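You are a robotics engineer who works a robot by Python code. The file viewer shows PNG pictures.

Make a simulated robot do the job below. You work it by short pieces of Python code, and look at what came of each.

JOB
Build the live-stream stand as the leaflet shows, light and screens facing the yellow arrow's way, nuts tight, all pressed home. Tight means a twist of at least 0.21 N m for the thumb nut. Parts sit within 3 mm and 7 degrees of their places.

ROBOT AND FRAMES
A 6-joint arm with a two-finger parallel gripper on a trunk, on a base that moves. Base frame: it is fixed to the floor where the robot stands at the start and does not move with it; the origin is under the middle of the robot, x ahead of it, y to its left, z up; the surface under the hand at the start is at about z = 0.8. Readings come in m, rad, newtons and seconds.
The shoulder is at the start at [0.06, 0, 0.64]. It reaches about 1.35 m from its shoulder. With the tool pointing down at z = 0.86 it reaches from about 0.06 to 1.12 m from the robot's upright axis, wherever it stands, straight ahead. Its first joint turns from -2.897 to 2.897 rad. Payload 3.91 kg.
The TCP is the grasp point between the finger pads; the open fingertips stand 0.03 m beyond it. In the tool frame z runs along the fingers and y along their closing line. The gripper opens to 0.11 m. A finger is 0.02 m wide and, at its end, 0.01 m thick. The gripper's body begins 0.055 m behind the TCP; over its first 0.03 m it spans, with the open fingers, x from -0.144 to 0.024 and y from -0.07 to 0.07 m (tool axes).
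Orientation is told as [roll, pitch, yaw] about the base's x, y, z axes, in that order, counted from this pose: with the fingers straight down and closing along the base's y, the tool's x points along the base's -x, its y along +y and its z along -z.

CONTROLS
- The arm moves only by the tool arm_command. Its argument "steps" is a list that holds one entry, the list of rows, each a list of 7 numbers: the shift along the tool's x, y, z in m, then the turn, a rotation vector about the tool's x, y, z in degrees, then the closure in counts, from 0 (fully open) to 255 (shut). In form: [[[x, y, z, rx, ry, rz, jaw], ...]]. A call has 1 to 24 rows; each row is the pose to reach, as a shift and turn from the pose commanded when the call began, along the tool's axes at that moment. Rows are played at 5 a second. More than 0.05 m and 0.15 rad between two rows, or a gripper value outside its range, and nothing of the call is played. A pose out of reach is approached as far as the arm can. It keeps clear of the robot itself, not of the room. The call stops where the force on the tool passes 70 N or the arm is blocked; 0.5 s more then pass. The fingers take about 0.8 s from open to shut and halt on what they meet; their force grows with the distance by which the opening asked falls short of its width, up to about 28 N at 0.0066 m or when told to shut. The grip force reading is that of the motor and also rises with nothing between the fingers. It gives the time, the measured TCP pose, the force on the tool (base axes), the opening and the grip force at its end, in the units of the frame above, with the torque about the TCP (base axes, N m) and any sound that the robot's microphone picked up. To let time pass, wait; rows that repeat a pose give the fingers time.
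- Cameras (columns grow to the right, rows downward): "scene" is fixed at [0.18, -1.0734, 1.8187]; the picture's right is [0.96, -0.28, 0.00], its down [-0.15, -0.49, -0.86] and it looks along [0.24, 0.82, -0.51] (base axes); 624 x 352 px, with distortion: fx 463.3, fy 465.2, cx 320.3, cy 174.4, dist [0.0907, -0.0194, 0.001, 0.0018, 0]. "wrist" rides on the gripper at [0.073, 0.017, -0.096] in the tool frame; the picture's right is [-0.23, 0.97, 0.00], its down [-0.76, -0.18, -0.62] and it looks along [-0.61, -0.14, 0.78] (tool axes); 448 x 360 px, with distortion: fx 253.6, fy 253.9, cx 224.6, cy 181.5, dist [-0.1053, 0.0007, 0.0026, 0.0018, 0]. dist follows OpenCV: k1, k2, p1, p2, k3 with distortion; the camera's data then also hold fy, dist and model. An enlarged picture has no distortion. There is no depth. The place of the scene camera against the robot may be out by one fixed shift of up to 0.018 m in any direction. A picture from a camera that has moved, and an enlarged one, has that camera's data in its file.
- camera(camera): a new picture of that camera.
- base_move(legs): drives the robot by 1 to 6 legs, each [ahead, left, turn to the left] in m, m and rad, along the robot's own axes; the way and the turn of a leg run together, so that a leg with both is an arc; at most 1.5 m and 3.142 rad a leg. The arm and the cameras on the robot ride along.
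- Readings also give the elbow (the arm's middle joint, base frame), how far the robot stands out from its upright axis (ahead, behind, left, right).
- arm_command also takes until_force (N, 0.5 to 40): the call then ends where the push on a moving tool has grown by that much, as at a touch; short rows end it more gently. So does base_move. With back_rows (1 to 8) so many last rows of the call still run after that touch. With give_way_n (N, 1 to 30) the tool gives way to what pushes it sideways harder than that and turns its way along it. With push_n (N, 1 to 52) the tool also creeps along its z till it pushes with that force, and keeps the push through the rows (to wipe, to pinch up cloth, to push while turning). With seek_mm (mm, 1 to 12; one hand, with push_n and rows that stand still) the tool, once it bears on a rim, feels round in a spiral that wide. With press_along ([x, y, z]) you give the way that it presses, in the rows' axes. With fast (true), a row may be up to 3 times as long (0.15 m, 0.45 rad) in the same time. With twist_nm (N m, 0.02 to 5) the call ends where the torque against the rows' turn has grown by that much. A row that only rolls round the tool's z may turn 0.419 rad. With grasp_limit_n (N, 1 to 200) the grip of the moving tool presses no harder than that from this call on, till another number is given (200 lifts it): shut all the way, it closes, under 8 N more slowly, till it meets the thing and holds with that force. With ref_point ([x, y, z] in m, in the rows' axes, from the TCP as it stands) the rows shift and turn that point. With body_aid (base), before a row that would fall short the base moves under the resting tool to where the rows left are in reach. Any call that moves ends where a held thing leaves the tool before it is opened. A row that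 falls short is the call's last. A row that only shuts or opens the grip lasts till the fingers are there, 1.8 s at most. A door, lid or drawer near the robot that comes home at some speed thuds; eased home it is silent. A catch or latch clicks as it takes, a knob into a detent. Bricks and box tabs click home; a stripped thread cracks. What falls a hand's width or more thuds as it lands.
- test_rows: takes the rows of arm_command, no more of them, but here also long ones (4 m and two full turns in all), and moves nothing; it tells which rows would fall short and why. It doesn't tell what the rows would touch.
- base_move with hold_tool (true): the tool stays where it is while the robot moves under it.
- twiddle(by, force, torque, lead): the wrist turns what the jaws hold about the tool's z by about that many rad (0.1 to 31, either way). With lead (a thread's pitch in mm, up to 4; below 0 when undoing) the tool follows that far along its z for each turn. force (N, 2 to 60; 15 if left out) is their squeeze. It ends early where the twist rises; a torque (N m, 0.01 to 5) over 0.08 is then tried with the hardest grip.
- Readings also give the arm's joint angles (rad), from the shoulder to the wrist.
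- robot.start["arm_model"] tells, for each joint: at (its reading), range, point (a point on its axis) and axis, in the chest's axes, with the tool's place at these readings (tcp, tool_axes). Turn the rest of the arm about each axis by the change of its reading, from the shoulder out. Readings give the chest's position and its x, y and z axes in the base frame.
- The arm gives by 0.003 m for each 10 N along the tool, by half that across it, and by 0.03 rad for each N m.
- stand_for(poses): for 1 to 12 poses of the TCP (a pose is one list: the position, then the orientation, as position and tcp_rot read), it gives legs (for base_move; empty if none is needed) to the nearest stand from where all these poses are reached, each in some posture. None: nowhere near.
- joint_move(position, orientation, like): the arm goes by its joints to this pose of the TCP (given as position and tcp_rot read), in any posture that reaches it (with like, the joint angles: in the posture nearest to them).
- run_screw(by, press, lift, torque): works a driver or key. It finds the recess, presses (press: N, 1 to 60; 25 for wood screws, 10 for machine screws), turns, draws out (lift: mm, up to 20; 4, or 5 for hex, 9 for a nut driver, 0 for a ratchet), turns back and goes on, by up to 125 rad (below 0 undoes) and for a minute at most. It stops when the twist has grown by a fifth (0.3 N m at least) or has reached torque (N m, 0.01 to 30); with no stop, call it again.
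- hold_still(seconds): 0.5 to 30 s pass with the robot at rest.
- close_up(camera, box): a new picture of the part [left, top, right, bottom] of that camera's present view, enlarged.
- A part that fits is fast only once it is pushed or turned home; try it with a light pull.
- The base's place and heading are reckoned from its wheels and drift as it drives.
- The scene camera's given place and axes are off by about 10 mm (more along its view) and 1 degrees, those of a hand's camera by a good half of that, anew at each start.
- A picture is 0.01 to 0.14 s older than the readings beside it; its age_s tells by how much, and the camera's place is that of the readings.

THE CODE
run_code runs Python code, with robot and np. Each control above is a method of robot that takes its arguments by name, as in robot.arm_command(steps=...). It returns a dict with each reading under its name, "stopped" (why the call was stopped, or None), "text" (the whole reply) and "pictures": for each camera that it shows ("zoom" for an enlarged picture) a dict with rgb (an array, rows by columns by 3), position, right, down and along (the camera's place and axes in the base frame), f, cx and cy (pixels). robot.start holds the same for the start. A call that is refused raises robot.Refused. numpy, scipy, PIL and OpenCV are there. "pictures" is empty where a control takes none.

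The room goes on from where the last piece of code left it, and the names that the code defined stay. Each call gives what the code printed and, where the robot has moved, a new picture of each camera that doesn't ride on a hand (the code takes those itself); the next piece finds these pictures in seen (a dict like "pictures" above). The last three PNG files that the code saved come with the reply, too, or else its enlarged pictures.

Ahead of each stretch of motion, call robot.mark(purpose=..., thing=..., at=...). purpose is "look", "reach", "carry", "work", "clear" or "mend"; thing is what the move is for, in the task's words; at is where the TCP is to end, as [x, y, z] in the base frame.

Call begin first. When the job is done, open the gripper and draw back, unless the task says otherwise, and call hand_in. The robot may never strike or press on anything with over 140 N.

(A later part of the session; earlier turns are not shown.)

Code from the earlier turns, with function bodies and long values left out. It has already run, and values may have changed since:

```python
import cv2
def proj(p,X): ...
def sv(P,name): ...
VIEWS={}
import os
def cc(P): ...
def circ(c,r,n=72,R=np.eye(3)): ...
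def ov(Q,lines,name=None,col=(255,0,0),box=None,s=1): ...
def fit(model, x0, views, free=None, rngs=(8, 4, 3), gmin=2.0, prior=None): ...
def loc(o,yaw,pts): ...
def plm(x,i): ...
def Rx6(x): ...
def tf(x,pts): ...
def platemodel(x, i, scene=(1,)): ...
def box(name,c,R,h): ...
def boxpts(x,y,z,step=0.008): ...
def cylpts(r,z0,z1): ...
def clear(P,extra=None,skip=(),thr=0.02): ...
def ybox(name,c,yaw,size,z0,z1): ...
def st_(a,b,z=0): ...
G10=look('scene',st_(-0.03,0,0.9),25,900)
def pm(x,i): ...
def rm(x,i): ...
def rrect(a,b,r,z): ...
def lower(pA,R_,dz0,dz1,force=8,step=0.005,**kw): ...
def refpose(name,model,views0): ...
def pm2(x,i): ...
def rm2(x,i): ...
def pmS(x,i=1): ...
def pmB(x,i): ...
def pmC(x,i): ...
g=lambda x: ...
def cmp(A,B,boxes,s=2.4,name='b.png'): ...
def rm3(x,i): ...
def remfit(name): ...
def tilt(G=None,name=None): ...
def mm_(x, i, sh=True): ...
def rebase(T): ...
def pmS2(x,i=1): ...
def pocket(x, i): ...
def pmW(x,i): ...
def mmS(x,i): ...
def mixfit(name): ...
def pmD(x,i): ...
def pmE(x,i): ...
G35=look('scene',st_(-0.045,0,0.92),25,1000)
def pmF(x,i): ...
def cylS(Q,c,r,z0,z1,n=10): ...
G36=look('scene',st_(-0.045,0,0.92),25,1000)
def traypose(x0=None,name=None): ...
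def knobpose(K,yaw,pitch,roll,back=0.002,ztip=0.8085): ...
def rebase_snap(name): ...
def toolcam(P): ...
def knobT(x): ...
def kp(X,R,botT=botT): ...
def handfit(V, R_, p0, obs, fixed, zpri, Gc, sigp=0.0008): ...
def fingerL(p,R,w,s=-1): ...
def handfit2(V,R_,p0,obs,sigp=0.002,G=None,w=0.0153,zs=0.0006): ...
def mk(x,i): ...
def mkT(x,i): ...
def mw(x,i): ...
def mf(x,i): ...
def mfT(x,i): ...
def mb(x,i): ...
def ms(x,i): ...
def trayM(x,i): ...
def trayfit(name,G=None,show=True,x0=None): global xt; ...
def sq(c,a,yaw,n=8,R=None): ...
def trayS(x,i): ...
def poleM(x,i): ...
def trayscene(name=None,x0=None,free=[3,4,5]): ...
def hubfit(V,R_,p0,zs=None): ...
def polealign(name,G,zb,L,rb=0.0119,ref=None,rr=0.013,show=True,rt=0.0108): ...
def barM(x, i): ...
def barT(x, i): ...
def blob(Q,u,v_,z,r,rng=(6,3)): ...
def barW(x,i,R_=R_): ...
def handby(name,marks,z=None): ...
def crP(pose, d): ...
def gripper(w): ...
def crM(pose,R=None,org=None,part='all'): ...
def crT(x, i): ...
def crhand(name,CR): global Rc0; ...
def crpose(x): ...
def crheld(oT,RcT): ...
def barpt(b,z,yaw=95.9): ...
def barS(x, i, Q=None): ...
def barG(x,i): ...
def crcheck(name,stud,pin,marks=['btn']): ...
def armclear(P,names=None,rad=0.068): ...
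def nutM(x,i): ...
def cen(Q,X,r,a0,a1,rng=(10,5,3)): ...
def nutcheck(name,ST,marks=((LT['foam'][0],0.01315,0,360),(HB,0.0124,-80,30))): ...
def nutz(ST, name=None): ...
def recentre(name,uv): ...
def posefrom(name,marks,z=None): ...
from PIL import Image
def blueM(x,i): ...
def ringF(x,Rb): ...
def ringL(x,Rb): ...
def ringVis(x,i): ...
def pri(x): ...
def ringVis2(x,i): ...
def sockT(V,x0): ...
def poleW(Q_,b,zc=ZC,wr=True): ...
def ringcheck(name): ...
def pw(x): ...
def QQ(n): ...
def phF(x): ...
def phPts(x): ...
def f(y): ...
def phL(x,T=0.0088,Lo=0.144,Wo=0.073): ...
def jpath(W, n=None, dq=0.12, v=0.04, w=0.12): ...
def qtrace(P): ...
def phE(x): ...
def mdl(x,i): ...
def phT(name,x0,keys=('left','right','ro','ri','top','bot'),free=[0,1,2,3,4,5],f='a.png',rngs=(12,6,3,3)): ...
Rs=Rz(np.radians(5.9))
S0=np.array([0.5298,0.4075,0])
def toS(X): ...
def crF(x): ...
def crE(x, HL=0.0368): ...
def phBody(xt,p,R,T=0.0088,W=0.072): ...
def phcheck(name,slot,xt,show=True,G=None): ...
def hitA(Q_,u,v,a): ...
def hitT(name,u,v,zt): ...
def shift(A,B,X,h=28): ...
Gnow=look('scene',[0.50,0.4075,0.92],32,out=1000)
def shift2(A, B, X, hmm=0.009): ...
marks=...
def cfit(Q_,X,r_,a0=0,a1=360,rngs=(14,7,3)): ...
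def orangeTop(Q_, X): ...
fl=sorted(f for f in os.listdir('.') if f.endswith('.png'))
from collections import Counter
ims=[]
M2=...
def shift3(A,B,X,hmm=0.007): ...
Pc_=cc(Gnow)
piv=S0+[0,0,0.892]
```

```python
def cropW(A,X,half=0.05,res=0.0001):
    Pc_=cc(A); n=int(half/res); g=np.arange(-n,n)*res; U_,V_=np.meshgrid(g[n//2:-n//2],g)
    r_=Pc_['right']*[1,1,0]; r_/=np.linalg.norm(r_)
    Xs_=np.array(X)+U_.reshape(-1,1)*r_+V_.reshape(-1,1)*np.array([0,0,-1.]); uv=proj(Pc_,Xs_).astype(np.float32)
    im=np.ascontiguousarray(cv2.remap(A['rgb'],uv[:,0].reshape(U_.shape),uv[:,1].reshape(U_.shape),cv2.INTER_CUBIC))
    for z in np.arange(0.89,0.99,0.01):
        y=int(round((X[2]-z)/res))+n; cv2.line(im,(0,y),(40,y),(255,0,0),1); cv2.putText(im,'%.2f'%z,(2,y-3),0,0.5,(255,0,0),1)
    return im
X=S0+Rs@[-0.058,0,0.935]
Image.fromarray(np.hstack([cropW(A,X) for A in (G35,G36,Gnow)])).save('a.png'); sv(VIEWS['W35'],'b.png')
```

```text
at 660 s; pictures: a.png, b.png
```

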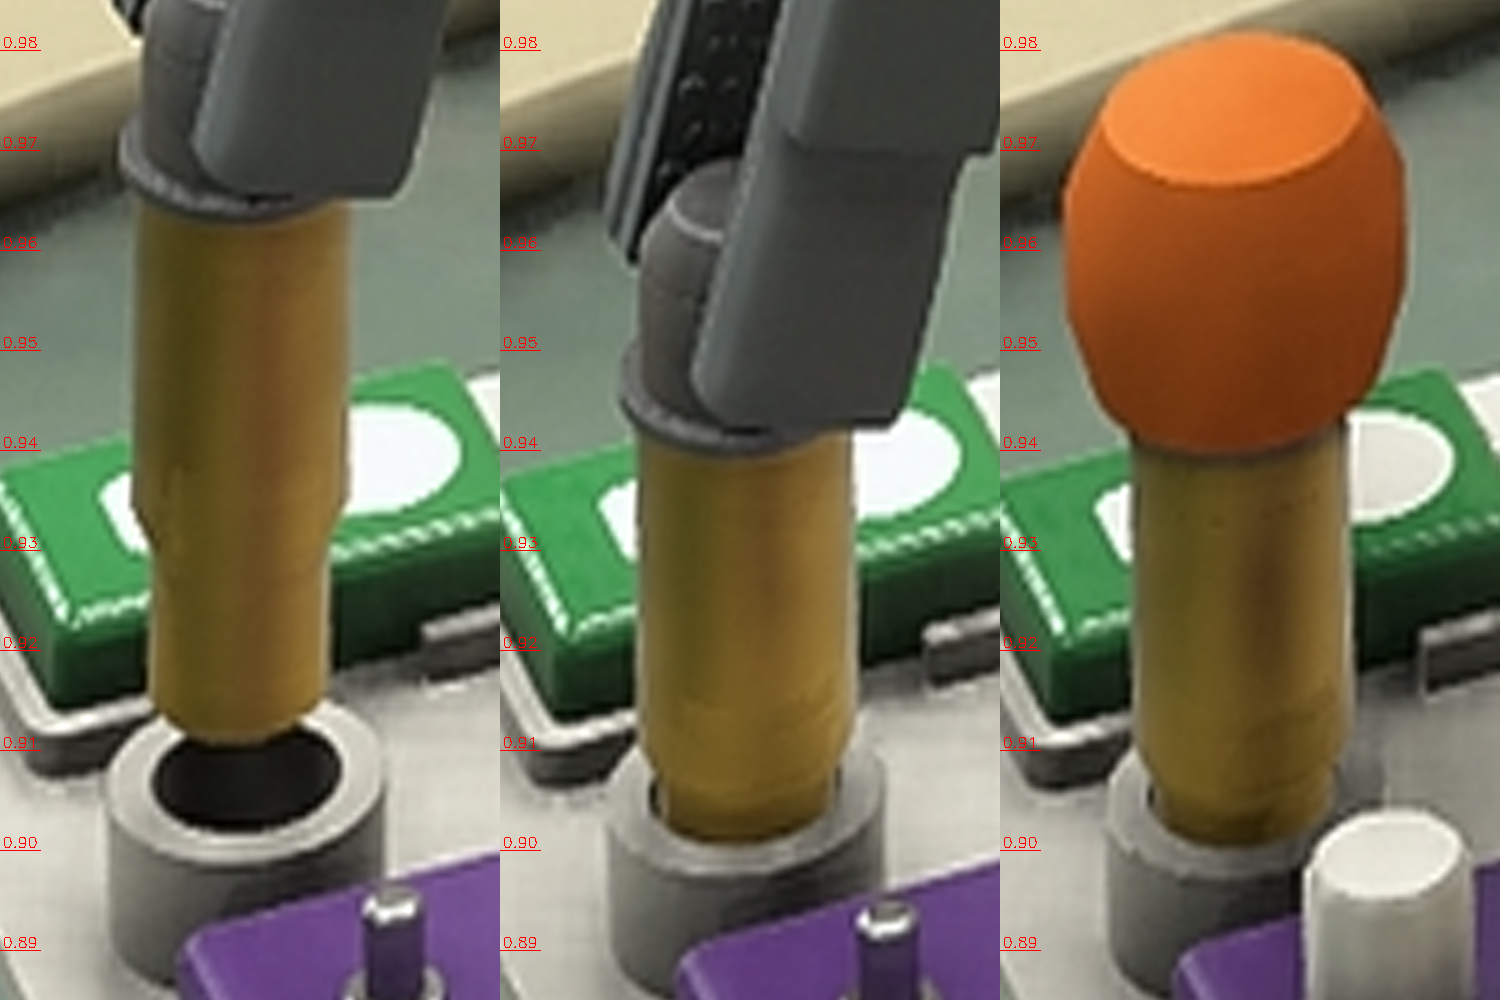

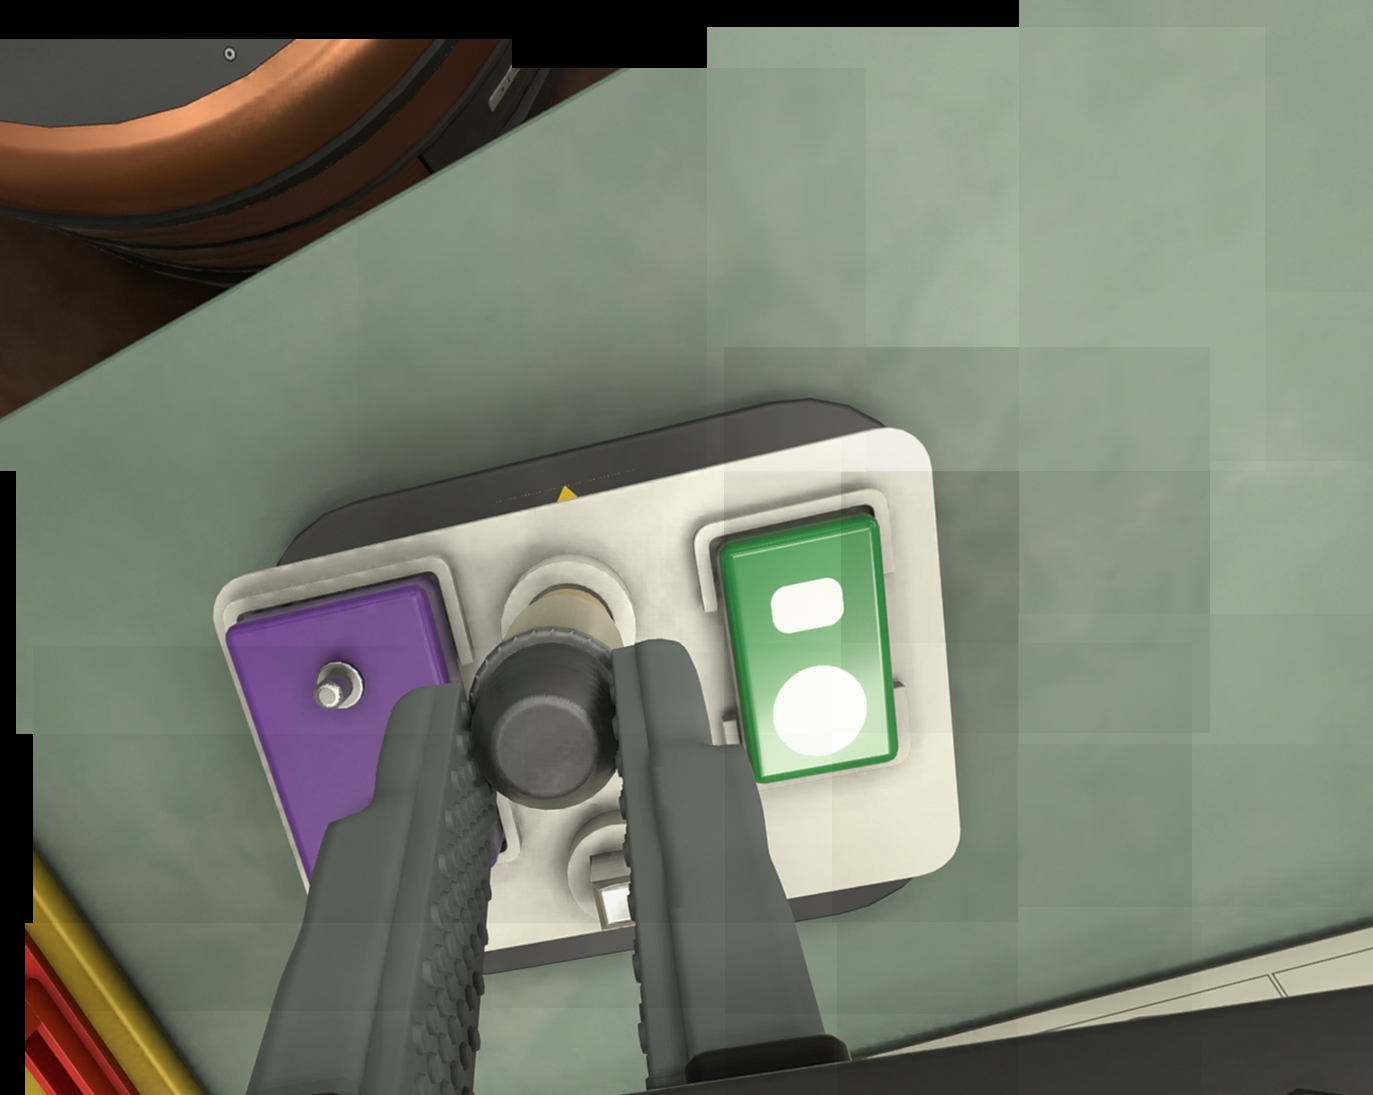

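Request:
hand_in()

```text
Handed in.
```

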